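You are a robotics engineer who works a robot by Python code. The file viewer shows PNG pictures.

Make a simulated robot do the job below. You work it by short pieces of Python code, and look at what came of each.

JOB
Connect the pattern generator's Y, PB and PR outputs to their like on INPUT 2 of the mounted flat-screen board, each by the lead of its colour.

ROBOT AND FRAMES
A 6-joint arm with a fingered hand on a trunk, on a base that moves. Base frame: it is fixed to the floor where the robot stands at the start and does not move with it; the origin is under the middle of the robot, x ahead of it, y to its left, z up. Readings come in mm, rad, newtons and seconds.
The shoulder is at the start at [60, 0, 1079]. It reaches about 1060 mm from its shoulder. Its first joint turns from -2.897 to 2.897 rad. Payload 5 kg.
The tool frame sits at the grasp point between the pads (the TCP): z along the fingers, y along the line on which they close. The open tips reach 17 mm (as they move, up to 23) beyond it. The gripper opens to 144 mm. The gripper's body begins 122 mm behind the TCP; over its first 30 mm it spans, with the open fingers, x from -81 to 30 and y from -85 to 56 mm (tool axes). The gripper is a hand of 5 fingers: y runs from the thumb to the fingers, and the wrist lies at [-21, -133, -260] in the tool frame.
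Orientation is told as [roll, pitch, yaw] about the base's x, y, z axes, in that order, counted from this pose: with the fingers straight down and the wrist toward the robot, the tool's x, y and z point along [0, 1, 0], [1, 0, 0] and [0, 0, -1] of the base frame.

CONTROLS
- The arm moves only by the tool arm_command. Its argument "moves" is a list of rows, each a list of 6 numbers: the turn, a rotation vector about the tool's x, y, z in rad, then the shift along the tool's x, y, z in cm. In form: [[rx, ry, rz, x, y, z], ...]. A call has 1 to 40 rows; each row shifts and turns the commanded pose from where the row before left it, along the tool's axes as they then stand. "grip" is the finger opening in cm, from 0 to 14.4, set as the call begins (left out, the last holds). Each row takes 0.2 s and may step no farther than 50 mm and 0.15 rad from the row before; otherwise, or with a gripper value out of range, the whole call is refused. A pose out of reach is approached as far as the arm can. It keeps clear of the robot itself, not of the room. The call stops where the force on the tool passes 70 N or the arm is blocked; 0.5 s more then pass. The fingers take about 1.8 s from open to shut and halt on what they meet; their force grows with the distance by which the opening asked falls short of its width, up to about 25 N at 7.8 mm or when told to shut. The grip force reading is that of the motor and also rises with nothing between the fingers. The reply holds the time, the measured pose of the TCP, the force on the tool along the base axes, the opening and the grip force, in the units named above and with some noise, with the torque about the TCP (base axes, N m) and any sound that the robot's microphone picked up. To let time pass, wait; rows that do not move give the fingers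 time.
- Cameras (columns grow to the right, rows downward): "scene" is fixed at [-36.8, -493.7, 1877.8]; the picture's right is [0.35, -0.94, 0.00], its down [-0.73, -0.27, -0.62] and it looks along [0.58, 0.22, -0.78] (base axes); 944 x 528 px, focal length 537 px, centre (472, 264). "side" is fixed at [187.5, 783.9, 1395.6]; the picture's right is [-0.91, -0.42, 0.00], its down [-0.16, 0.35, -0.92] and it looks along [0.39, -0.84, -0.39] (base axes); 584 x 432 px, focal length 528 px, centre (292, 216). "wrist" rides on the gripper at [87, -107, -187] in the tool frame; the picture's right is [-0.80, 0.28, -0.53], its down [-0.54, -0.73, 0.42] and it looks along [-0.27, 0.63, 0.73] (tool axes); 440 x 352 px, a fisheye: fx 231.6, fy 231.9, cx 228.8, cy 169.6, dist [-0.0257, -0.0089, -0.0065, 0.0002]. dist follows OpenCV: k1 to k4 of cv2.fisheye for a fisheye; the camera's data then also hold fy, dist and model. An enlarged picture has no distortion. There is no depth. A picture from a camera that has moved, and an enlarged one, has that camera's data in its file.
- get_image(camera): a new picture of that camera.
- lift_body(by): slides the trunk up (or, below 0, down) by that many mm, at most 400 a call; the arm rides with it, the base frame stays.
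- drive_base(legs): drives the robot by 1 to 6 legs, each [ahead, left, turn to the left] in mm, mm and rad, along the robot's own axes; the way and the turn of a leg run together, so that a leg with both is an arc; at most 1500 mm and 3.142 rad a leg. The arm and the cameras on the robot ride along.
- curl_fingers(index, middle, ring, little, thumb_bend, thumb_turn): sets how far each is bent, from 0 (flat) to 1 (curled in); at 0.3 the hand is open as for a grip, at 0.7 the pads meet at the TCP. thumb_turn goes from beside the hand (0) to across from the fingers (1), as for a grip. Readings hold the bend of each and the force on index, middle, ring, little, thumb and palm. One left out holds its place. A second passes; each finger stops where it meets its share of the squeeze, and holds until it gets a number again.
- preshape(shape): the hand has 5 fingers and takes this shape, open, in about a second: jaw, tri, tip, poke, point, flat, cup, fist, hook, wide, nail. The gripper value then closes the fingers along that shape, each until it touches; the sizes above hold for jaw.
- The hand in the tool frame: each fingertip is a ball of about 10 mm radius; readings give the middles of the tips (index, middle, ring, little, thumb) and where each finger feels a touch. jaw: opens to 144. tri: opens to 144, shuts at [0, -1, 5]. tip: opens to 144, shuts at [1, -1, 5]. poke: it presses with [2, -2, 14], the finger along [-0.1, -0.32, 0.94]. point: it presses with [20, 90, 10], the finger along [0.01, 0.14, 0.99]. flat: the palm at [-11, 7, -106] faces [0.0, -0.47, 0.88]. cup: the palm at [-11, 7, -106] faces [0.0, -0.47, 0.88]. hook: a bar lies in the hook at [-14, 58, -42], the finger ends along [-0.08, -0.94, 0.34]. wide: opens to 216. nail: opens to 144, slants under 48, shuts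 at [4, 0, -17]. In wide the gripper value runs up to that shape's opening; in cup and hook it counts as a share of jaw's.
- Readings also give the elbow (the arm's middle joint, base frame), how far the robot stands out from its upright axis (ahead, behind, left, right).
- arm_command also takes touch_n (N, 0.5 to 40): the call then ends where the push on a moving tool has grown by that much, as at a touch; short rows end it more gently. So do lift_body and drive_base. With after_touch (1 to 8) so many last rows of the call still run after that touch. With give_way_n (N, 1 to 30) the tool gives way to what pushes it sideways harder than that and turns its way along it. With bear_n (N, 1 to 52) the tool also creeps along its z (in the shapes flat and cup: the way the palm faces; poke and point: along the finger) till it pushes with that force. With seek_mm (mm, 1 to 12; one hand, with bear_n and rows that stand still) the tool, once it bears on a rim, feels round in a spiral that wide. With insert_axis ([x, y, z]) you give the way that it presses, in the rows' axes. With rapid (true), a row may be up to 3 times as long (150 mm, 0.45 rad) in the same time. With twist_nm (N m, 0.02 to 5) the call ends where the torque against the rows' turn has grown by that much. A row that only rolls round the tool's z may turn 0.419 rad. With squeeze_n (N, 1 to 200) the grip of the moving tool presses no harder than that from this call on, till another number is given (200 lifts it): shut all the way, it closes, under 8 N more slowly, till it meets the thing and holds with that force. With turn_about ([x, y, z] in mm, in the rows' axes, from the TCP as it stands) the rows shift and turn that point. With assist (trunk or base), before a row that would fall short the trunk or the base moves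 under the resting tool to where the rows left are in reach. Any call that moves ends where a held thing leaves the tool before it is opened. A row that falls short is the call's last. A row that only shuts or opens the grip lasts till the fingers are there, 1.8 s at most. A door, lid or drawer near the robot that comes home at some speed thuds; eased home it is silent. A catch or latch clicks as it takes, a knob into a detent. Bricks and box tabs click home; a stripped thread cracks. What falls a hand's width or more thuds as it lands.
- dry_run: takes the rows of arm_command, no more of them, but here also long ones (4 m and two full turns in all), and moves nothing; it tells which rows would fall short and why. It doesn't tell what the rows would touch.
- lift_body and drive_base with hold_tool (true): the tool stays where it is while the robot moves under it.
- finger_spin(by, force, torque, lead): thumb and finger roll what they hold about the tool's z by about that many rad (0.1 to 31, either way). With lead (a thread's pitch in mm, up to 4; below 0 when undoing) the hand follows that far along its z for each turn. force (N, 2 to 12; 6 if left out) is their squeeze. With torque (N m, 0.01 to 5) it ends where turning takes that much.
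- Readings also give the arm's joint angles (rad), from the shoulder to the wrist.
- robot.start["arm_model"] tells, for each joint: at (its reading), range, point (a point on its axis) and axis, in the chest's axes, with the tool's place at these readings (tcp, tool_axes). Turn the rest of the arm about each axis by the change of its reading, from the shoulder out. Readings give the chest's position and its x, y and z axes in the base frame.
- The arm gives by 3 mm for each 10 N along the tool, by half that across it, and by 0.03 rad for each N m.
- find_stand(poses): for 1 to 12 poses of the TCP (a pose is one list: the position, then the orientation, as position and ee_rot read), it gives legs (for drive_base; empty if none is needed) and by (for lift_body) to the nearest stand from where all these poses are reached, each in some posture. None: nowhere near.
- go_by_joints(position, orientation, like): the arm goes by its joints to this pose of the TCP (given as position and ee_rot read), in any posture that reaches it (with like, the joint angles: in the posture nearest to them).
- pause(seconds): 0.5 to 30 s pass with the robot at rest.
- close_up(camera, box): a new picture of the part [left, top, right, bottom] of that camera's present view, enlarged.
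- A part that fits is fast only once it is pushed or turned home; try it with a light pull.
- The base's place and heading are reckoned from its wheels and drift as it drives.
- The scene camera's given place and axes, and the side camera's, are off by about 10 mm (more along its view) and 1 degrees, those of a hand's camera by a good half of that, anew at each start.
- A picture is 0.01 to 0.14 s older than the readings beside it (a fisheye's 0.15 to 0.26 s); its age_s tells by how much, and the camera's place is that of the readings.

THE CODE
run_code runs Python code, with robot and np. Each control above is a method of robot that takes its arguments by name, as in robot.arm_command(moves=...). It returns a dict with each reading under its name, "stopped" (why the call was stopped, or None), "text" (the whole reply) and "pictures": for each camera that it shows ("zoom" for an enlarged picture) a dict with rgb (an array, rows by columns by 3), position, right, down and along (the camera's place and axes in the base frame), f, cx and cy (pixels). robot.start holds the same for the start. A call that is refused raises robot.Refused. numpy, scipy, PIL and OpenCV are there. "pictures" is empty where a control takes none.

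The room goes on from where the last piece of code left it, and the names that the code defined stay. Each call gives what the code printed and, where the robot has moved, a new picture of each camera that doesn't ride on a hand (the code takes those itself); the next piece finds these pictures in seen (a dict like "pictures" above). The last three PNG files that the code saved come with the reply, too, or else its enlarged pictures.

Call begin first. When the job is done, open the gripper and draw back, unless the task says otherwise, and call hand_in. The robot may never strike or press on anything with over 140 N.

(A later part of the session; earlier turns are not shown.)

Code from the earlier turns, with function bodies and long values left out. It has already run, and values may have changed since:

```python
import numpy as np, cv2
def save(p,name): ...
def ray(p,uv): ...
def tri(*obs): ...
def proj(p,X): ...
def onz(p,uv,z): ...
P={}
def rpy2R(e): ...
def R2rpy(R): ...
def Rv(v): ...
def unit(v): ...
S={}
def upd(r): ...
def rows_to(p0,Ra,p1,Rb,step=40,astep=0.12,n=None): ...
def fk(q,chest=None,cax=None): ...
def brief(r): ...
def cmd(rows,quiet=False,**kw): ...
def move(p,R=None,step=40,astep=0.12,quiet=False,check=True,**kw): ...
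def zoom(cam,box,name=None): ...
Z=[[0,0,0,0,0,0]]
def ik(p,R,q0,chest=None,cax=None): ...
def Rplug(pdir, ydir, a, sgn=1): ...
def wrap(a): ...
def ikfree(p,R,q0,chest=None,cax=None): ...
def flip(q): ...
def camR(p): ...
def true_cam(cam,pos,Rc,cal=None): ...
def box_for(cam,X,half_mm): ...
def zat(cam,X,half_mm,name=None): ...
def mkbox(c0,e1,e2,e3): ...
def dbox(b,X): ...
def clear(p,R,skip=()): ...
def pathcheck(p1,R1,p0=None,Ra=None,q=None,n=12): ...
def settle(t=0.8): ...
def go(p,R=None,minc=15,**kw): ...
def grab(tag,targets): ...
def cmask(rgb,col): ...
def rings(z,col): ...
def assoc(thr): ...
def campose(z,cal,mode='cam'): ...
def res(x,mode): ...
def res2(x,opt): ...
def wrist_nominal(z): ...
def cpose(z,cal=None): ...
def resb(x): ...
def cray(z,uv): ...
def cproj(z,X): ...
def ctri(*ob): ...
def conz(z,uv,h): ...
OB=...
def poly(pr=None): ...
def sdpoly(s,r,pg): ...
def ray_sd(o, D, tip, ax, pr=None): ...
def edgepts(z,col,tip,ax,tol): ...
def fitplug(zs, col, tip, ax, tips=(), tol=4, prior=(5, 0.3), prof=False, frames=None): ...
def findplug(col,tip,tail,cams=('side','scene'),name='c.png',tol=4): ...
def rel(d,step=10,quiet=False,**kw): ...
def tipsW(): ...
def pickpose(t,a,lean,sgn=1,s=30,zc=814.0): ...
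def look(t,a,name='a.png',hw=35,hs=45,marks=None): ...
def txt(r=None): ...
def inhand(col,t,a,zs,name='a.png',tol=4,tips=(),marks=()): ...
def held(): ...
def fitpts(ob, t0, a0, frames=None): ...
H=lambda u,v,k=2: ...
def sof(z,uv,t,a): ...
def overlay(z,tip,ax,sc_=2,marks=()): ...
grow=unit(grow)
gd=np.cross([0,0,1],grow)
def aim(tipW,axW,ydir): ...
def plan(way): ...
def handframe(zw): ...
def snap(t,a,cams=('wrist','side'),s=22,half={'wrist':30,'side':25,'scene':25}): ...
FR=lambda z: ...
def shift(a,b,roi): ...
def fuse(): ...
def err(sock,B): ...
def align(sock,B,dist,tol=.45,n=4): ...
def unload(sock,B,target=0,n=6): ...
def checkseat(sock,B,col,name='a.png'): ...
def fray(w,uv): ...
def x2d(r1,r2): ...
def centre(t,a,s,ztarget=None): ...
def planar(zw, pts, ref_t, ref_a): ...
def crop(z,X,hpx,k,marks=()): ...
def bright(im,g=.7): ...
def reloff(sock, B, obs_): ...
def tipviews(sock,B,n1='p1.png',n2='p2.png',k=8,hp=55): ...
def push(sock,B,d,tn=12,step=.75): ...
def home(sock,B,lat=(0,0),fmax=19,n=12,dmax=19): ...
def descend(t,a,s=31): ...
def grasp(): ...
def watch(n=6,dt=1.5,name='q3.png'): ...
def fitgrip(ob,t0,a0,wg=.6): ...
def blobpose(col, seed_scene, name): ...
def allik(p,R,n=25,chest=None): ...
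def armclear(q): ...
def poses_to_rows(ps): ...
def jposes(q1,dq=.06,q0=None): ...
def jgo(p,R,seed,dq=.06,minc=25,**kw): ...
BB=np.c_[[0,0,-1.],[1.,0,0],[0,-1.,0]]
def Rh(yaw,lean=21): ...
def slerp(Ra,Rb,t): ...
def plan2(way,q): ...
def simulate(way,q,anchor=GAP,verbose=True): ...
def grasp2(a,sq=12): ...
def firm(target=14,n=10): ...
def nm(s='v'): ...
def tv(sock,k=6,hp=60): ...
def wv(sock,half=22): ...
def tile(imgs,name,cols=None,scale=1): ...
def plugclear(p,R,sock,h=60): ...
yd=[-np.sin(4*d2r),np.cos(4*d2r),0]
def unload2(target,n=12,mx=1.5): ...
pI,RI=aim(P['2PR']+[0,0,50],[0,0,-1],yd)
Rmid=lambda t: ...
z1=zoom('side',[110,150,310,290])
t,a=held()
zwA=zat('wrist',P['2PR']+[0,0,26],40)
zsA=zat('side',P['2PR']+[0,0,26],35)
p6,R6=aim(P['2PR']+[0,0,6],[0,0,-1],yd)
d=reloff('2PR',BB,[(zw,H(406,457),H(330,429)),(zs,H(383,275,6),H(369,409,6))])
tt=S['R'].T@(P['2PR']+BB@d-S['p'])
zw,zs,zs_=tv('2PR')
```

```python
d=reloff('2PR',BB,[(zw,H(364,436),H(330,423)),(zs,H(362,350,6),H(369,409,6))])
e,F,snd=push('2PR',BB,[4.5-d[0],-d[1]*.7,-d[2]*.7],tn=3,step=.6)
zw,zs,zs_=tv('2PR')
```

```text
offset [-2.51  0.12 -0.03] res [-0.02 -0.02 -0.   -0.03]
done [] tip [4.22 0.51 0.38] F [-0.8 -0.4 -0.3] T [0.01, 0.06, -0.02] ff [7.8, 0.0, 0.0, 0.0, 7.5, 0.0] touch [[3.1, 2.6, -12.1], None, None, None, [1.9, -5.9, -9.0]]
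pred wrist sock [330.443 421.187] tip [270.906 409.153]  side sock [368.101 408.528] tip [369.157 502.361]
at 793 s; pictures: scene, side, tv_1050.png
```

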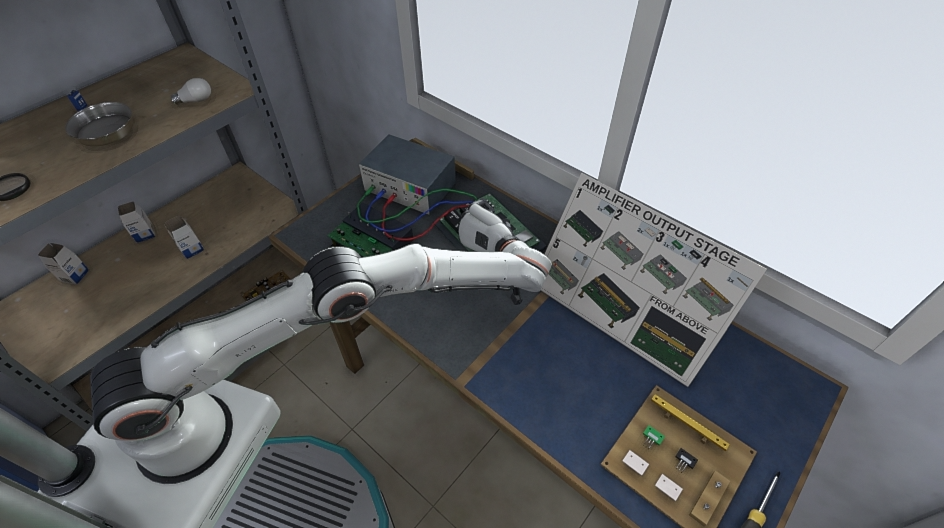

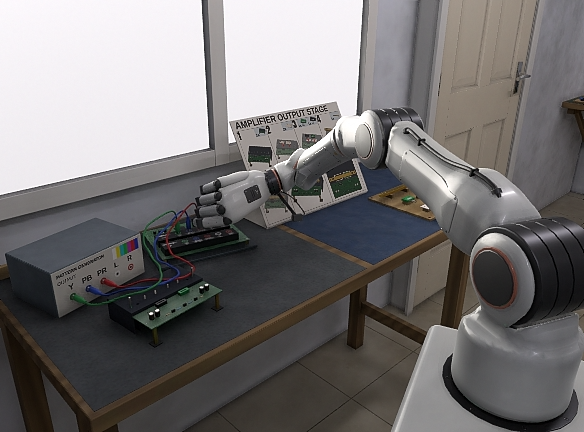

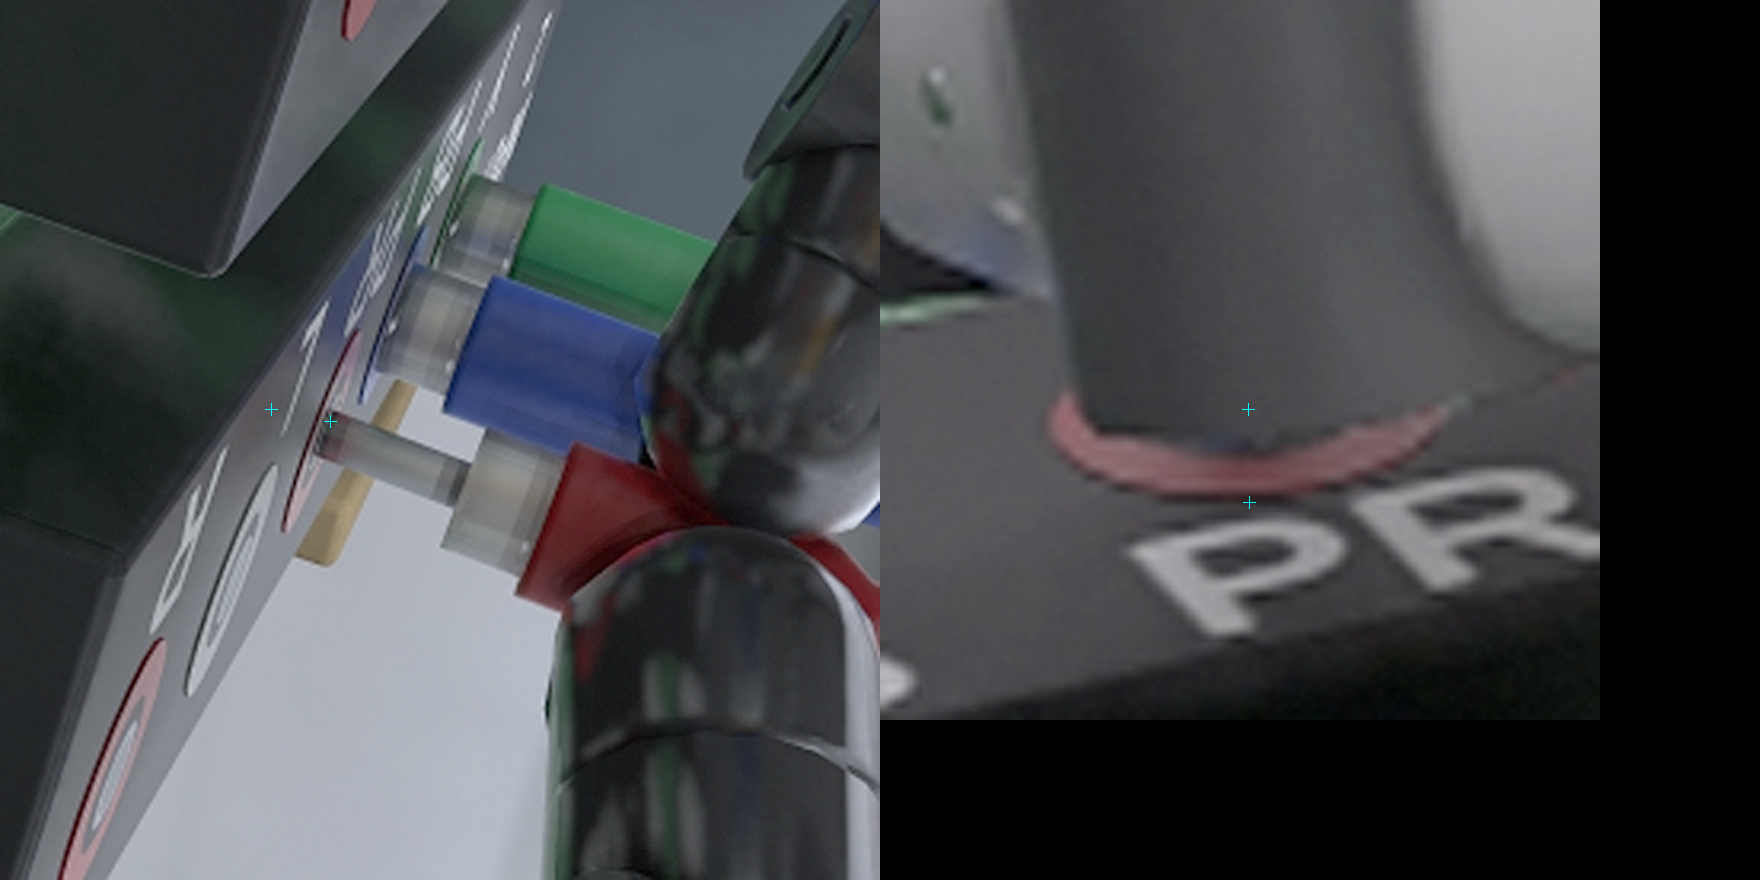

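```python
e,F,snd=push('2PR',BB,[2,0,0],tn=6)
e,F,snd=push('2PR',BB,[2,np.clip(F[1]*.2,-.6,.6),np.clip(F[2]*.2,-.6,.6)],tn=6)
print(S['r']['grip_force'])
wv('2PR');
```

```text
done [] tip [ 5.39 -0.   -0.2 ] F [-3.2  0.1 -0.2] T [0.03, 0.01, 0.0] ff [15.8, 0.1, 0.0, 0.0, 14.4, 0.1] touch [[5.2, 4.9, -8.9], None, None, None, [4.6, -6.5, -8.3]]
done [] tip [8.31 0.1  0.34] F [-2.8  0.7 -0.3] T [0.01, 0.03, -0.02] ff [16.1, 0.1, 0.0, 0.1, 14.5, 0.1] touch [[5.1, 4.2, -9.0], None, None, None, [5.1, -6.3, -8.1]]
16.9
at 796 s; pictures: scene, side, wv_1051.png
```

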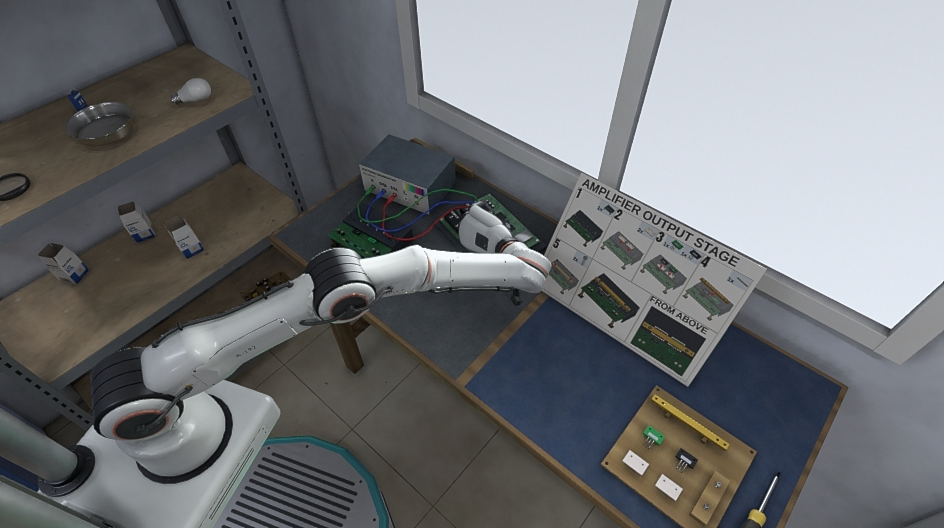

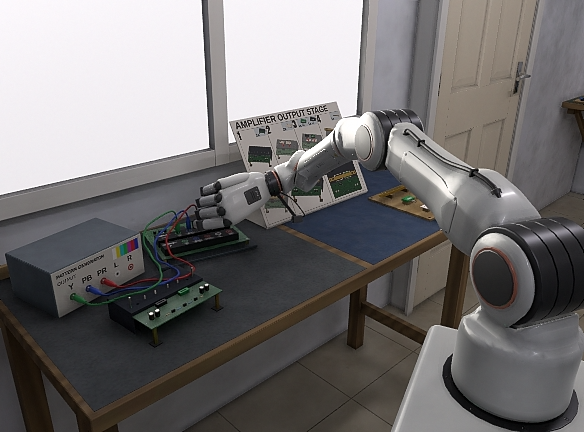

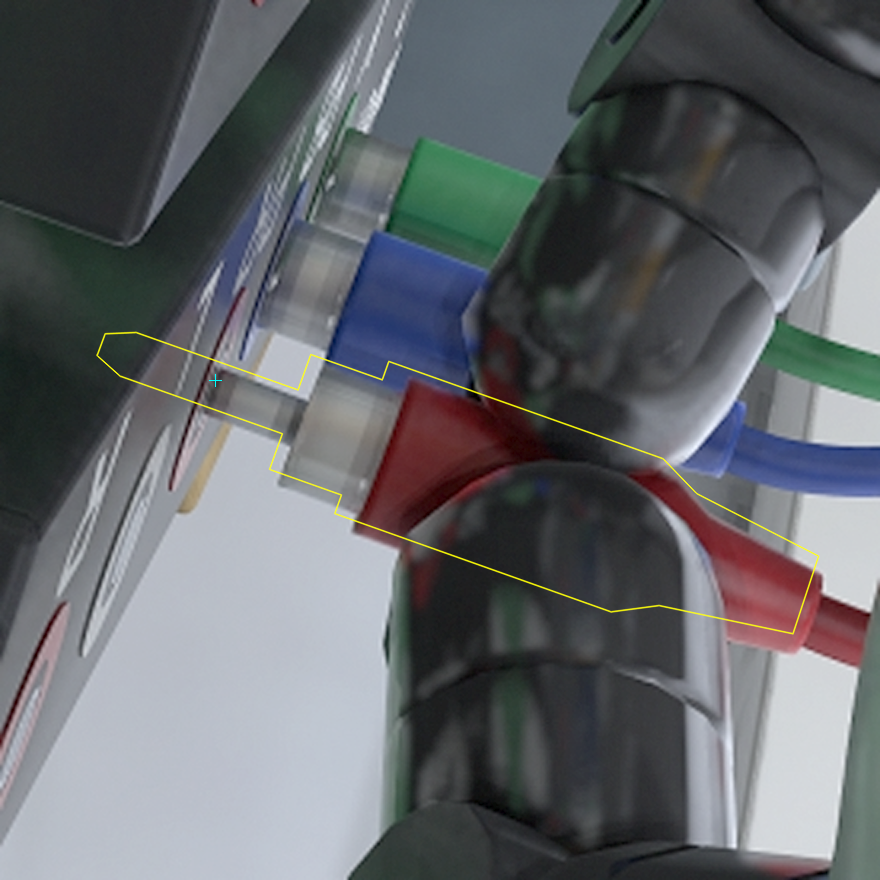

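```python
r=cmd(Z*3,grip=0,squeeze_n=22)
ok=home('2PR',BB,lat=(0,0),n=9,dmax=18)
print(ok,clear(S['p'],S['R'])[:3])
wv('2PR');
```

```text
t 797.1 stop None p [ 900.8 -214.5  865.6] rpy [-1.194 -0.024  1.637] F [1.9 0.7 1.3] T [ 0.   -0.03 -0.02] gap 0.0 gf 12.5 ff [18.8, 0.0, 0.0, 0.0, 16.9, 0.1]
done [] tip [ 7.67  0.94 -1.31] F [-3.6  1.5 -0.5] T [0.01, 0.01, 0.0] ff [20.2, 0.1, 0.0, 0.1, 18.8, 0.0] touch [[10.3, 3.9, -7.5], None, None, None, [9.2, -7.1, -9.3]]
done [] tip [9.32 0.77 0.14] F [-4.8  1.2  2. ] T [-0.07, 0.0, 0.01] ff [18.9, 0.0, 0.1, 0.0, 21.9, 0.0] touch [[3.7, 2.9, -10.3], None, None, None, [6.1, -6.0, -8.7]]
done [] tip [10.03  0.22 -0.04] F [-7.  1.  1.] T [-0.05, 0.08, 0.02] ff [19.5, 0.0, 0.1, 0.0, 21.0, 0.1] touch [[5.2, 2.7, -9.8], None, None, None, [4.4, -6.2, -9.7]]
done [] tip [10.84  1.18  0.84] F [-9.   0.3  0.1] T [-0.03, 0.06, 0.02] ff [20.1, 0.2, 0.0, 0.0, 20.6, 0.0] touch [[4.0, 2.9, -10.1], None, None, None, [3.4, -6.2, -9.4]]
done [] tip [11.58  1.16  0.44] F [-11.   -1.5  -0.4] T [-0.02, 0.11, -0.02] ff [21.1, 0.0, 0.0, 0.1, 21.0, 0.0] touch [[4.0, 2.0, -10.0], None, None, None, [3.0, -6.1, -9.6]]
done [] tip [12.48  1.99  0.57] F [-12.3  -0.9  -1.2] T [0.01, 0.08, 0.01] ff [21.7, 0.0, 0.1, 0.0, 20.4, 0.0] touch [[4.1, 3.1, -9.7], None, None, None, [3.2, -6.5, -10.5]]
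done ['heard: snap'] tip [16.22  0.49  0.21] F [-9.6  0.6  1.4] T [-0.07, 0.05, 0.03] ff [20.3, 0.0, 0.0, 0.1, 21.3, 0.0] touch [[5.2, 2.7, -11.0], None, None, None, [5.0, -6.0, -8.8]]
True [(5.9, 'blocks', 'itip'), (16.9, 'board', 'itip'), (17.5, 'table', 'cam')]
at 808 s; pictures: scene, side, wv_1052.png
```

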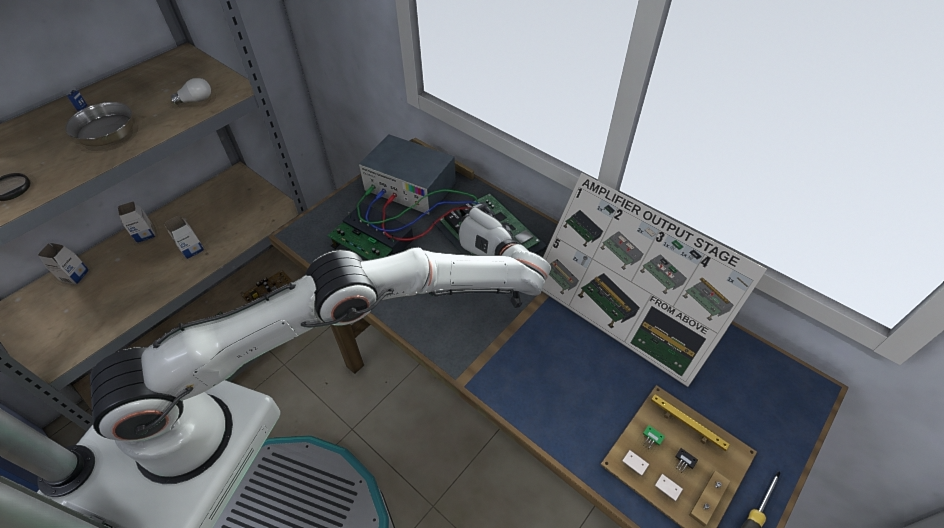

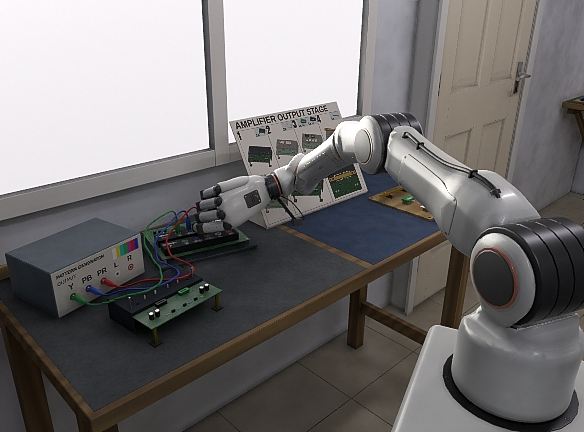

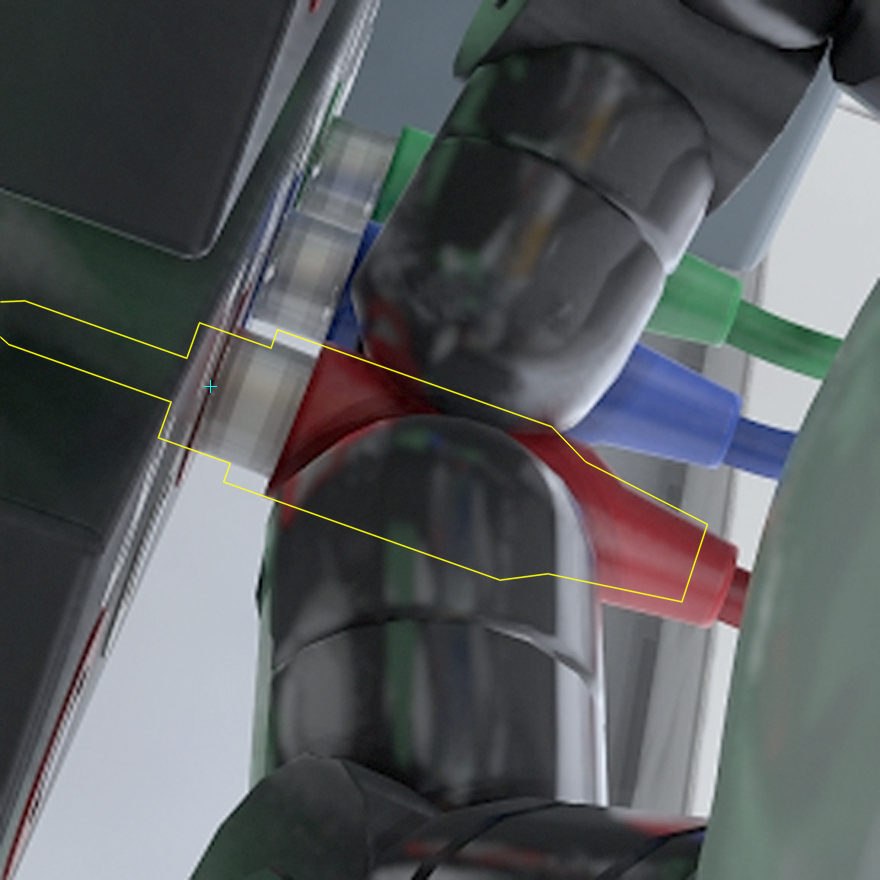

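```python
e,F,snd=push('2PR',BB,[1.5,0,.2],tn=6)
z0=zat('wrist',P['2PR']-5*BB[:,0],12)
unload2(2.5)
z1=zat('wrist',P['2PR']-5*BB[:,0],12)
unload2(-1)
cmd(Z*3,grip=0,squeeze_n=6)
cmd(Z*5,grip=1.6)
settle(.6);txt()
z2=zat('wrist',P['2PR']-20*BB[:,0],30)
tile([bright(overlay(z0,None,None,2)),bright(overlay(z1,None,None,2))],nm())
tile([bright(overlay(z2,None,None,2))],nm())
```

```text
done [] tip [16.35  0.48  0.25] F [-12.7   0.2   0.7] T [-0.1, 0.09, 0.01] ff [20.5, 0.1, 0.0, 0.0, 21.3, 0.0] touch [[4.5, 2.9, -10.5], None, None, None, [5.7, -6.0, -10.4]]
F [-12.3   0.7   0.7]
F [-10.8  -0.9  -0.8]
F [-7.3 -2.2 -0.2]
F [-5.7  0.1  1.2]
F [-2.7  0.5  0.2]
F [-1.4  0.5  0.1]
F [ 4.3 -0.6 -0.7]
F [ 5.  -0.6  0.3]
F [1.5 0.5 0.1]
F [-3.   1.  -1.3]
F [-4.9  2.7 -2.4]
F [-0.3  1.4  0.6]
t 826.2 stop None p [ 901.6 -213.5  857.8] rpy [-1.194 -0.022  1.639] F [ 0.7 -0.9 -1. ] T [-0.03 -0.07  0.02] gap 1.3 gf 5.3 ff [6.3, 0.0, 0.1, 0.0, 8.0, 0.0]
t 828.2 stop None p [ 901.5 -213.4  857.9] rpy [-1.193 -0.022  1.637] F [-0.2  0.5  0.1] T [-0.01 -0.01  0.01] gap 16.2 gf 0.0 ff [0.0, 0.0, 0.0, 0.1, 0.0, 0.0]
time_s: 828.8 | position: [901.5, -213.3, 857.9] | ee_rot: [-1.193, -0.022, 1.637] | wrist_force: [0.0, -0.4, 0.5] | mean force: [0.28, -0.08, 0.02] | torque: [-0.02, -0.02, -0.01] | finger_gap: 16.2 | grip_force: 0.0 | finger forces: [0.0, 0.0, 0.0, 0.1, 0.0, 0.0] | fingertips: [[3.7, 18.9, -14.9], [-11.9, -6.1, -67.5], [-34.2, -9.7, -78.7], [-51.7, -13.0, -88.4], [3.4, -19.9, -17.0]]
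at 829 s; pictures: scene, side, v_1053.png, v_1054.png
```

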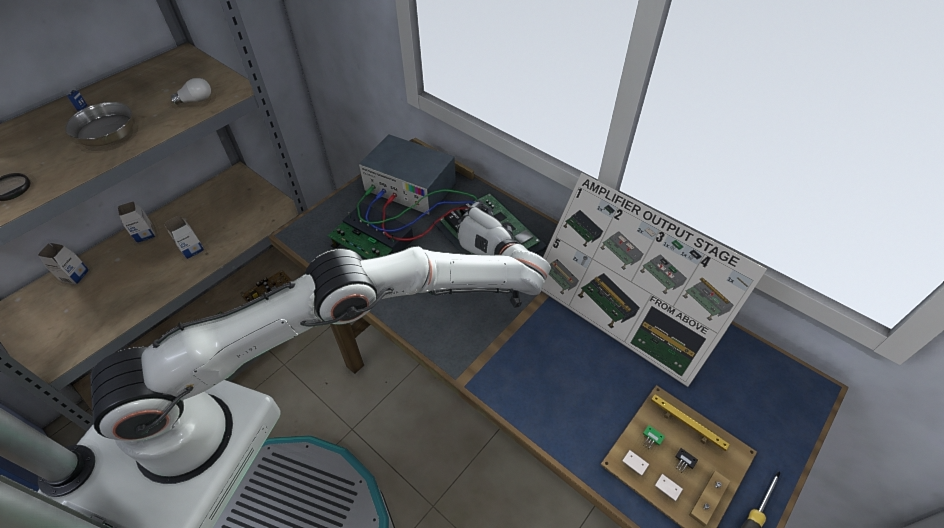

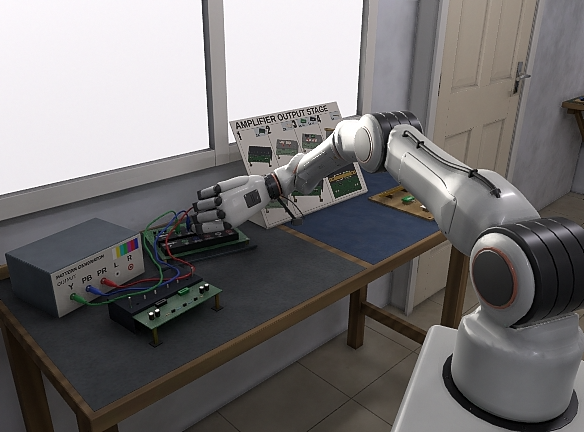

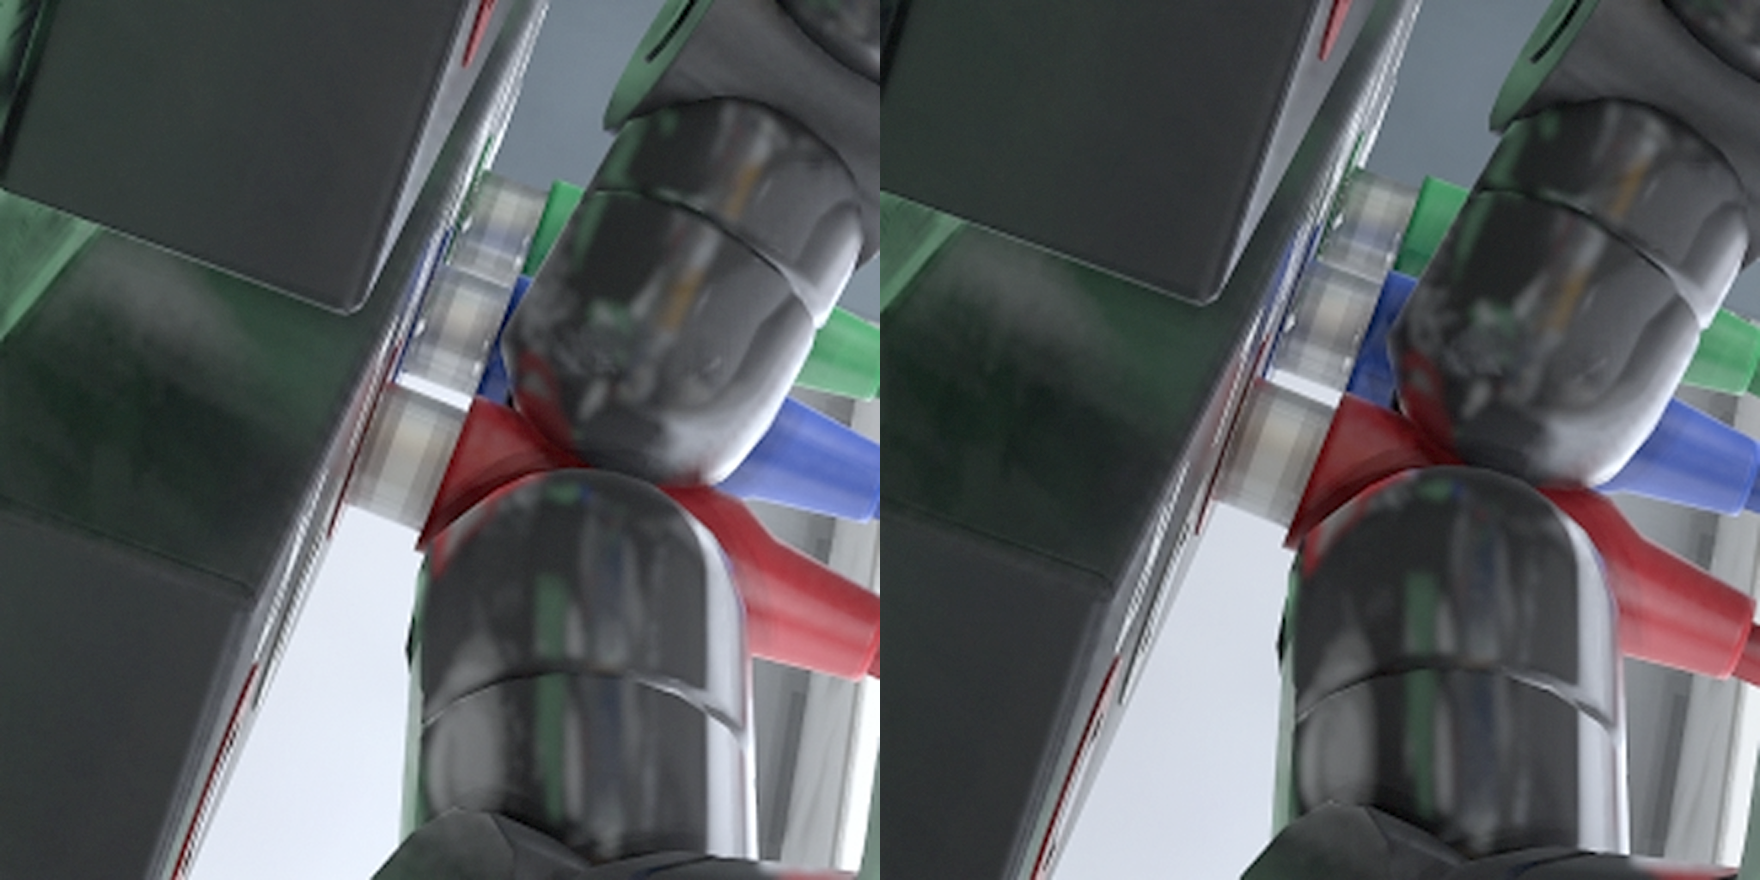

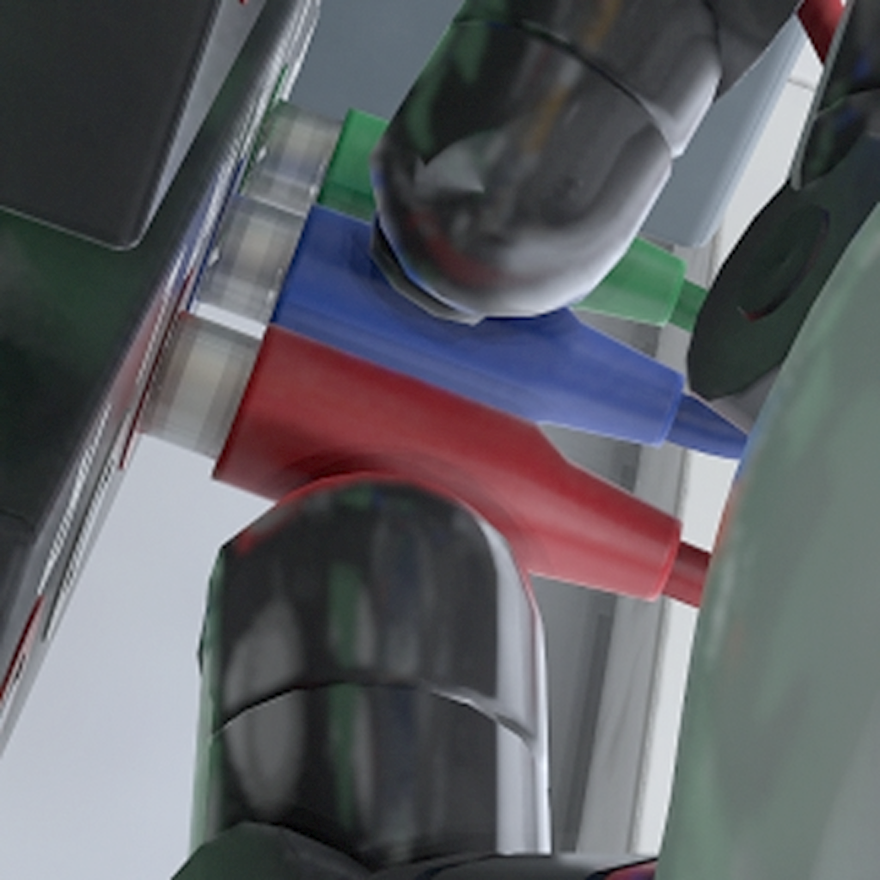

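```python
r=rel(-S['R'][:,2]*30,step=3,touch_n=3)
z1=zoom('side',[120,170,270,280])
if not r['stopped']: r=rel(-S['R'][:,2]*30+[0,-5,10],step=5,touch_n=3)
settle();fuse()
z2=zoom('side',[120,170,270,280])
tile([z1,z2],nm(),scale=1.5)
zg=zat('wrist',P['gPB']-10*gd,45);zb=zat('wrist',P['2PB']+[0,0,20],40)
tile([bright(overlay(zg,None,None,2)),bright(overlay(zb,None,None,2))],nm())
```

```text
t 831.7 stop None p [ 874.9 -215.2  868.6] rpy [-1.193 -0.022  1.637] F [ 0.  -0.2  0.8] T [-0.02  0.02 -0.03] gap 16.2 gf 0.0 ff [0.1, 0.0, 0.0, 0.0, 0.0, 0.1]
t 833.9 stop None p [ 846.2 -221.7  889.1] rpy [-1.193 -0.022  1.637] F [-0.2 -0.1  0.1] T [-0.01  0.01 -0.01] gap 16.2 gf 0.0 ff [0.1, 0.0, 0.1, 0.1, 0.0, 0.0]
at 835 s; pictures: scene, side, v_1055.png, v_1056.png
```

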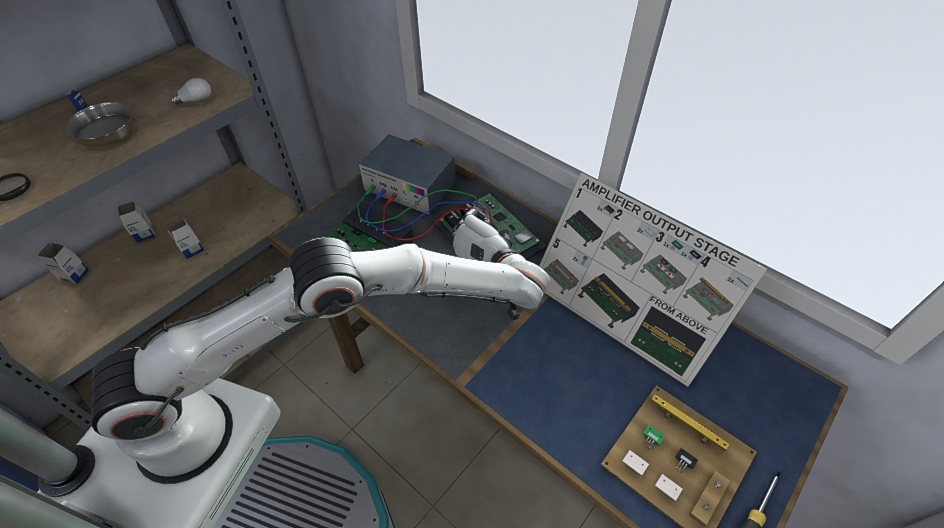

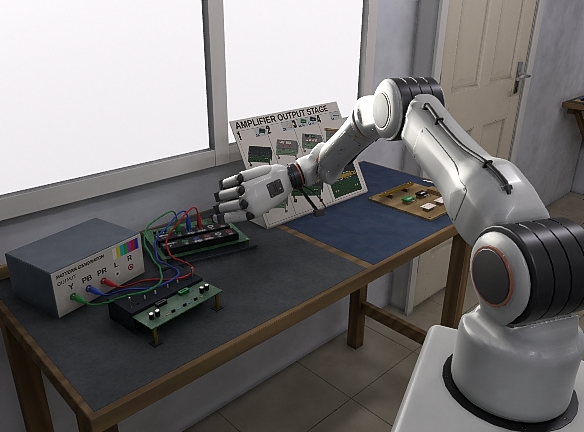

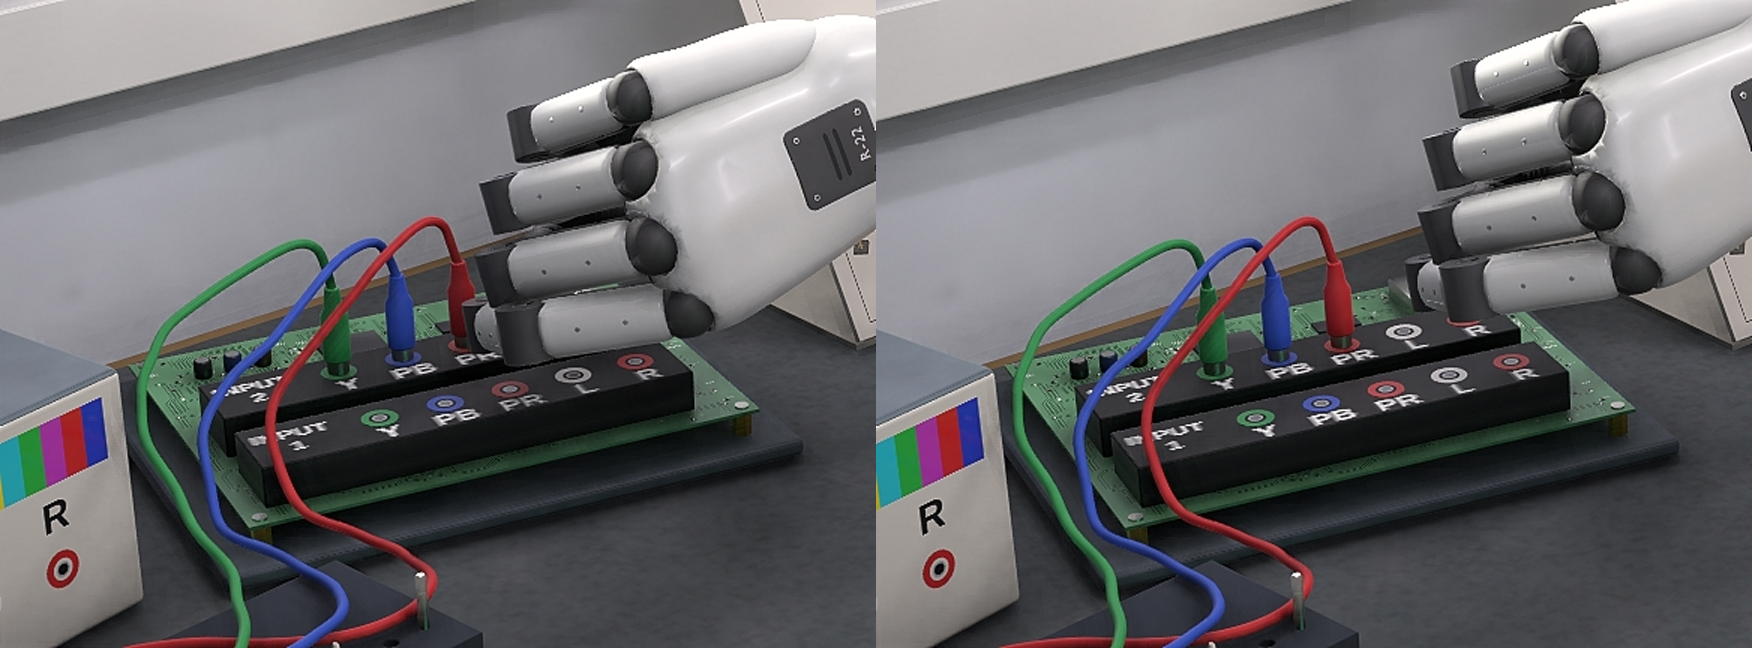

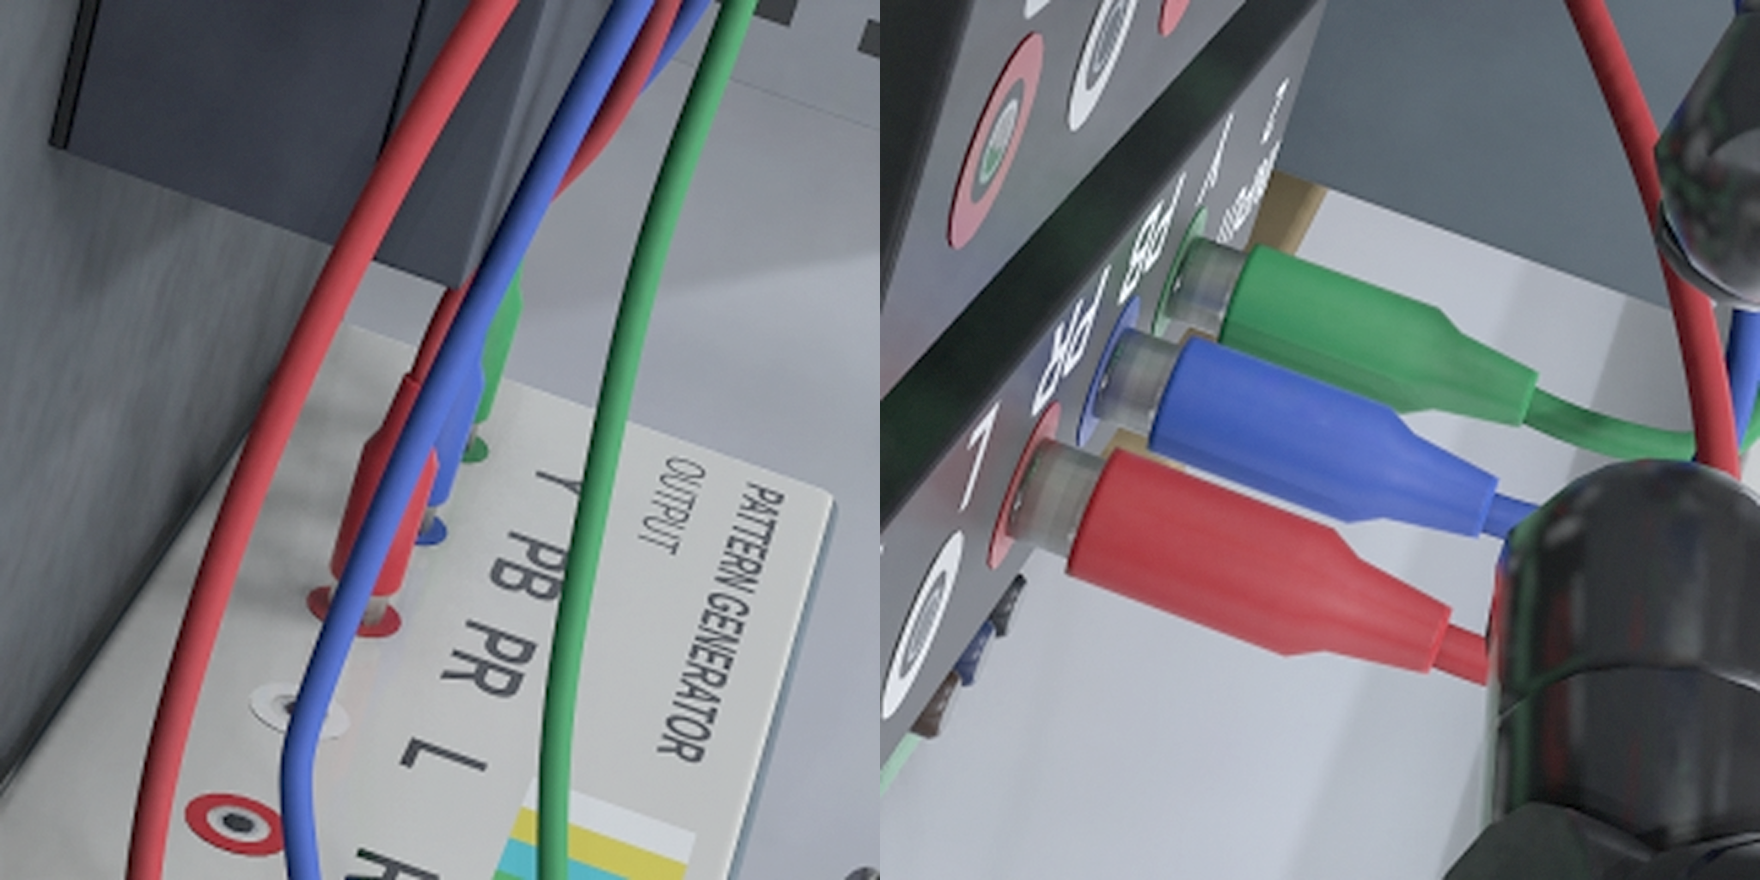

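```python
go(S['p']+[-60,10,130],step=15,minc=10,touch_n=4)
def ov3(z,socks,ax,k):
    im=None;zz=dict(z)
    base=cv2.resize(z['rgb'],None,fx=k,fy=k,interpolation=cv2.INTER_CUBIC);out=base.copy()
    for s_ in socks:
        o=np.array(overlay(z,P[s_]+13.5*ax,ax,k,marks=[P[s_]]));b0=np.array(overlay(z,None,None,k))
        m=(np.abs(o.astype(int)-b0).sum(2)>30);out=b0 if im is None else im;out=out.copy();out[m]=o[m];im=out
    return im
zg1=zat('side',P['gPB']-18*gd,35);zg2=zat('scene',P['gPB']-18*gd,35)
tile([bright(ov3(zg1,['gY','gPB','gPR'],gd,3))],nm())
tile([bright(ov3(zg2,['gY','gPB','gPR'],gd,2))],nm())
print(gd,grow,P['gY'],P['gPB'],P['gPR'])
```

```text
t 841.6 stop None p [ 786.8 -211.7 1020.5] rpy [-1.193 -0.022  1.637] F [ 0.5 -0.3 -0.2] T [0.   0.   0.02] gap 16.2 gf 0.1 ff [0.1, 0.0, 0.0, 0.0, 0.0, 0.1]
[ 0.989 -0.151  0.   ] [-0.151 -0.989  0.   ] [945.233 145.156 834.057] [939.789 109.541 834.04 ] [934.338  73.955 834.069]
at 842 s; pictures: scene, side, v_1057.png, v_1058.png
```

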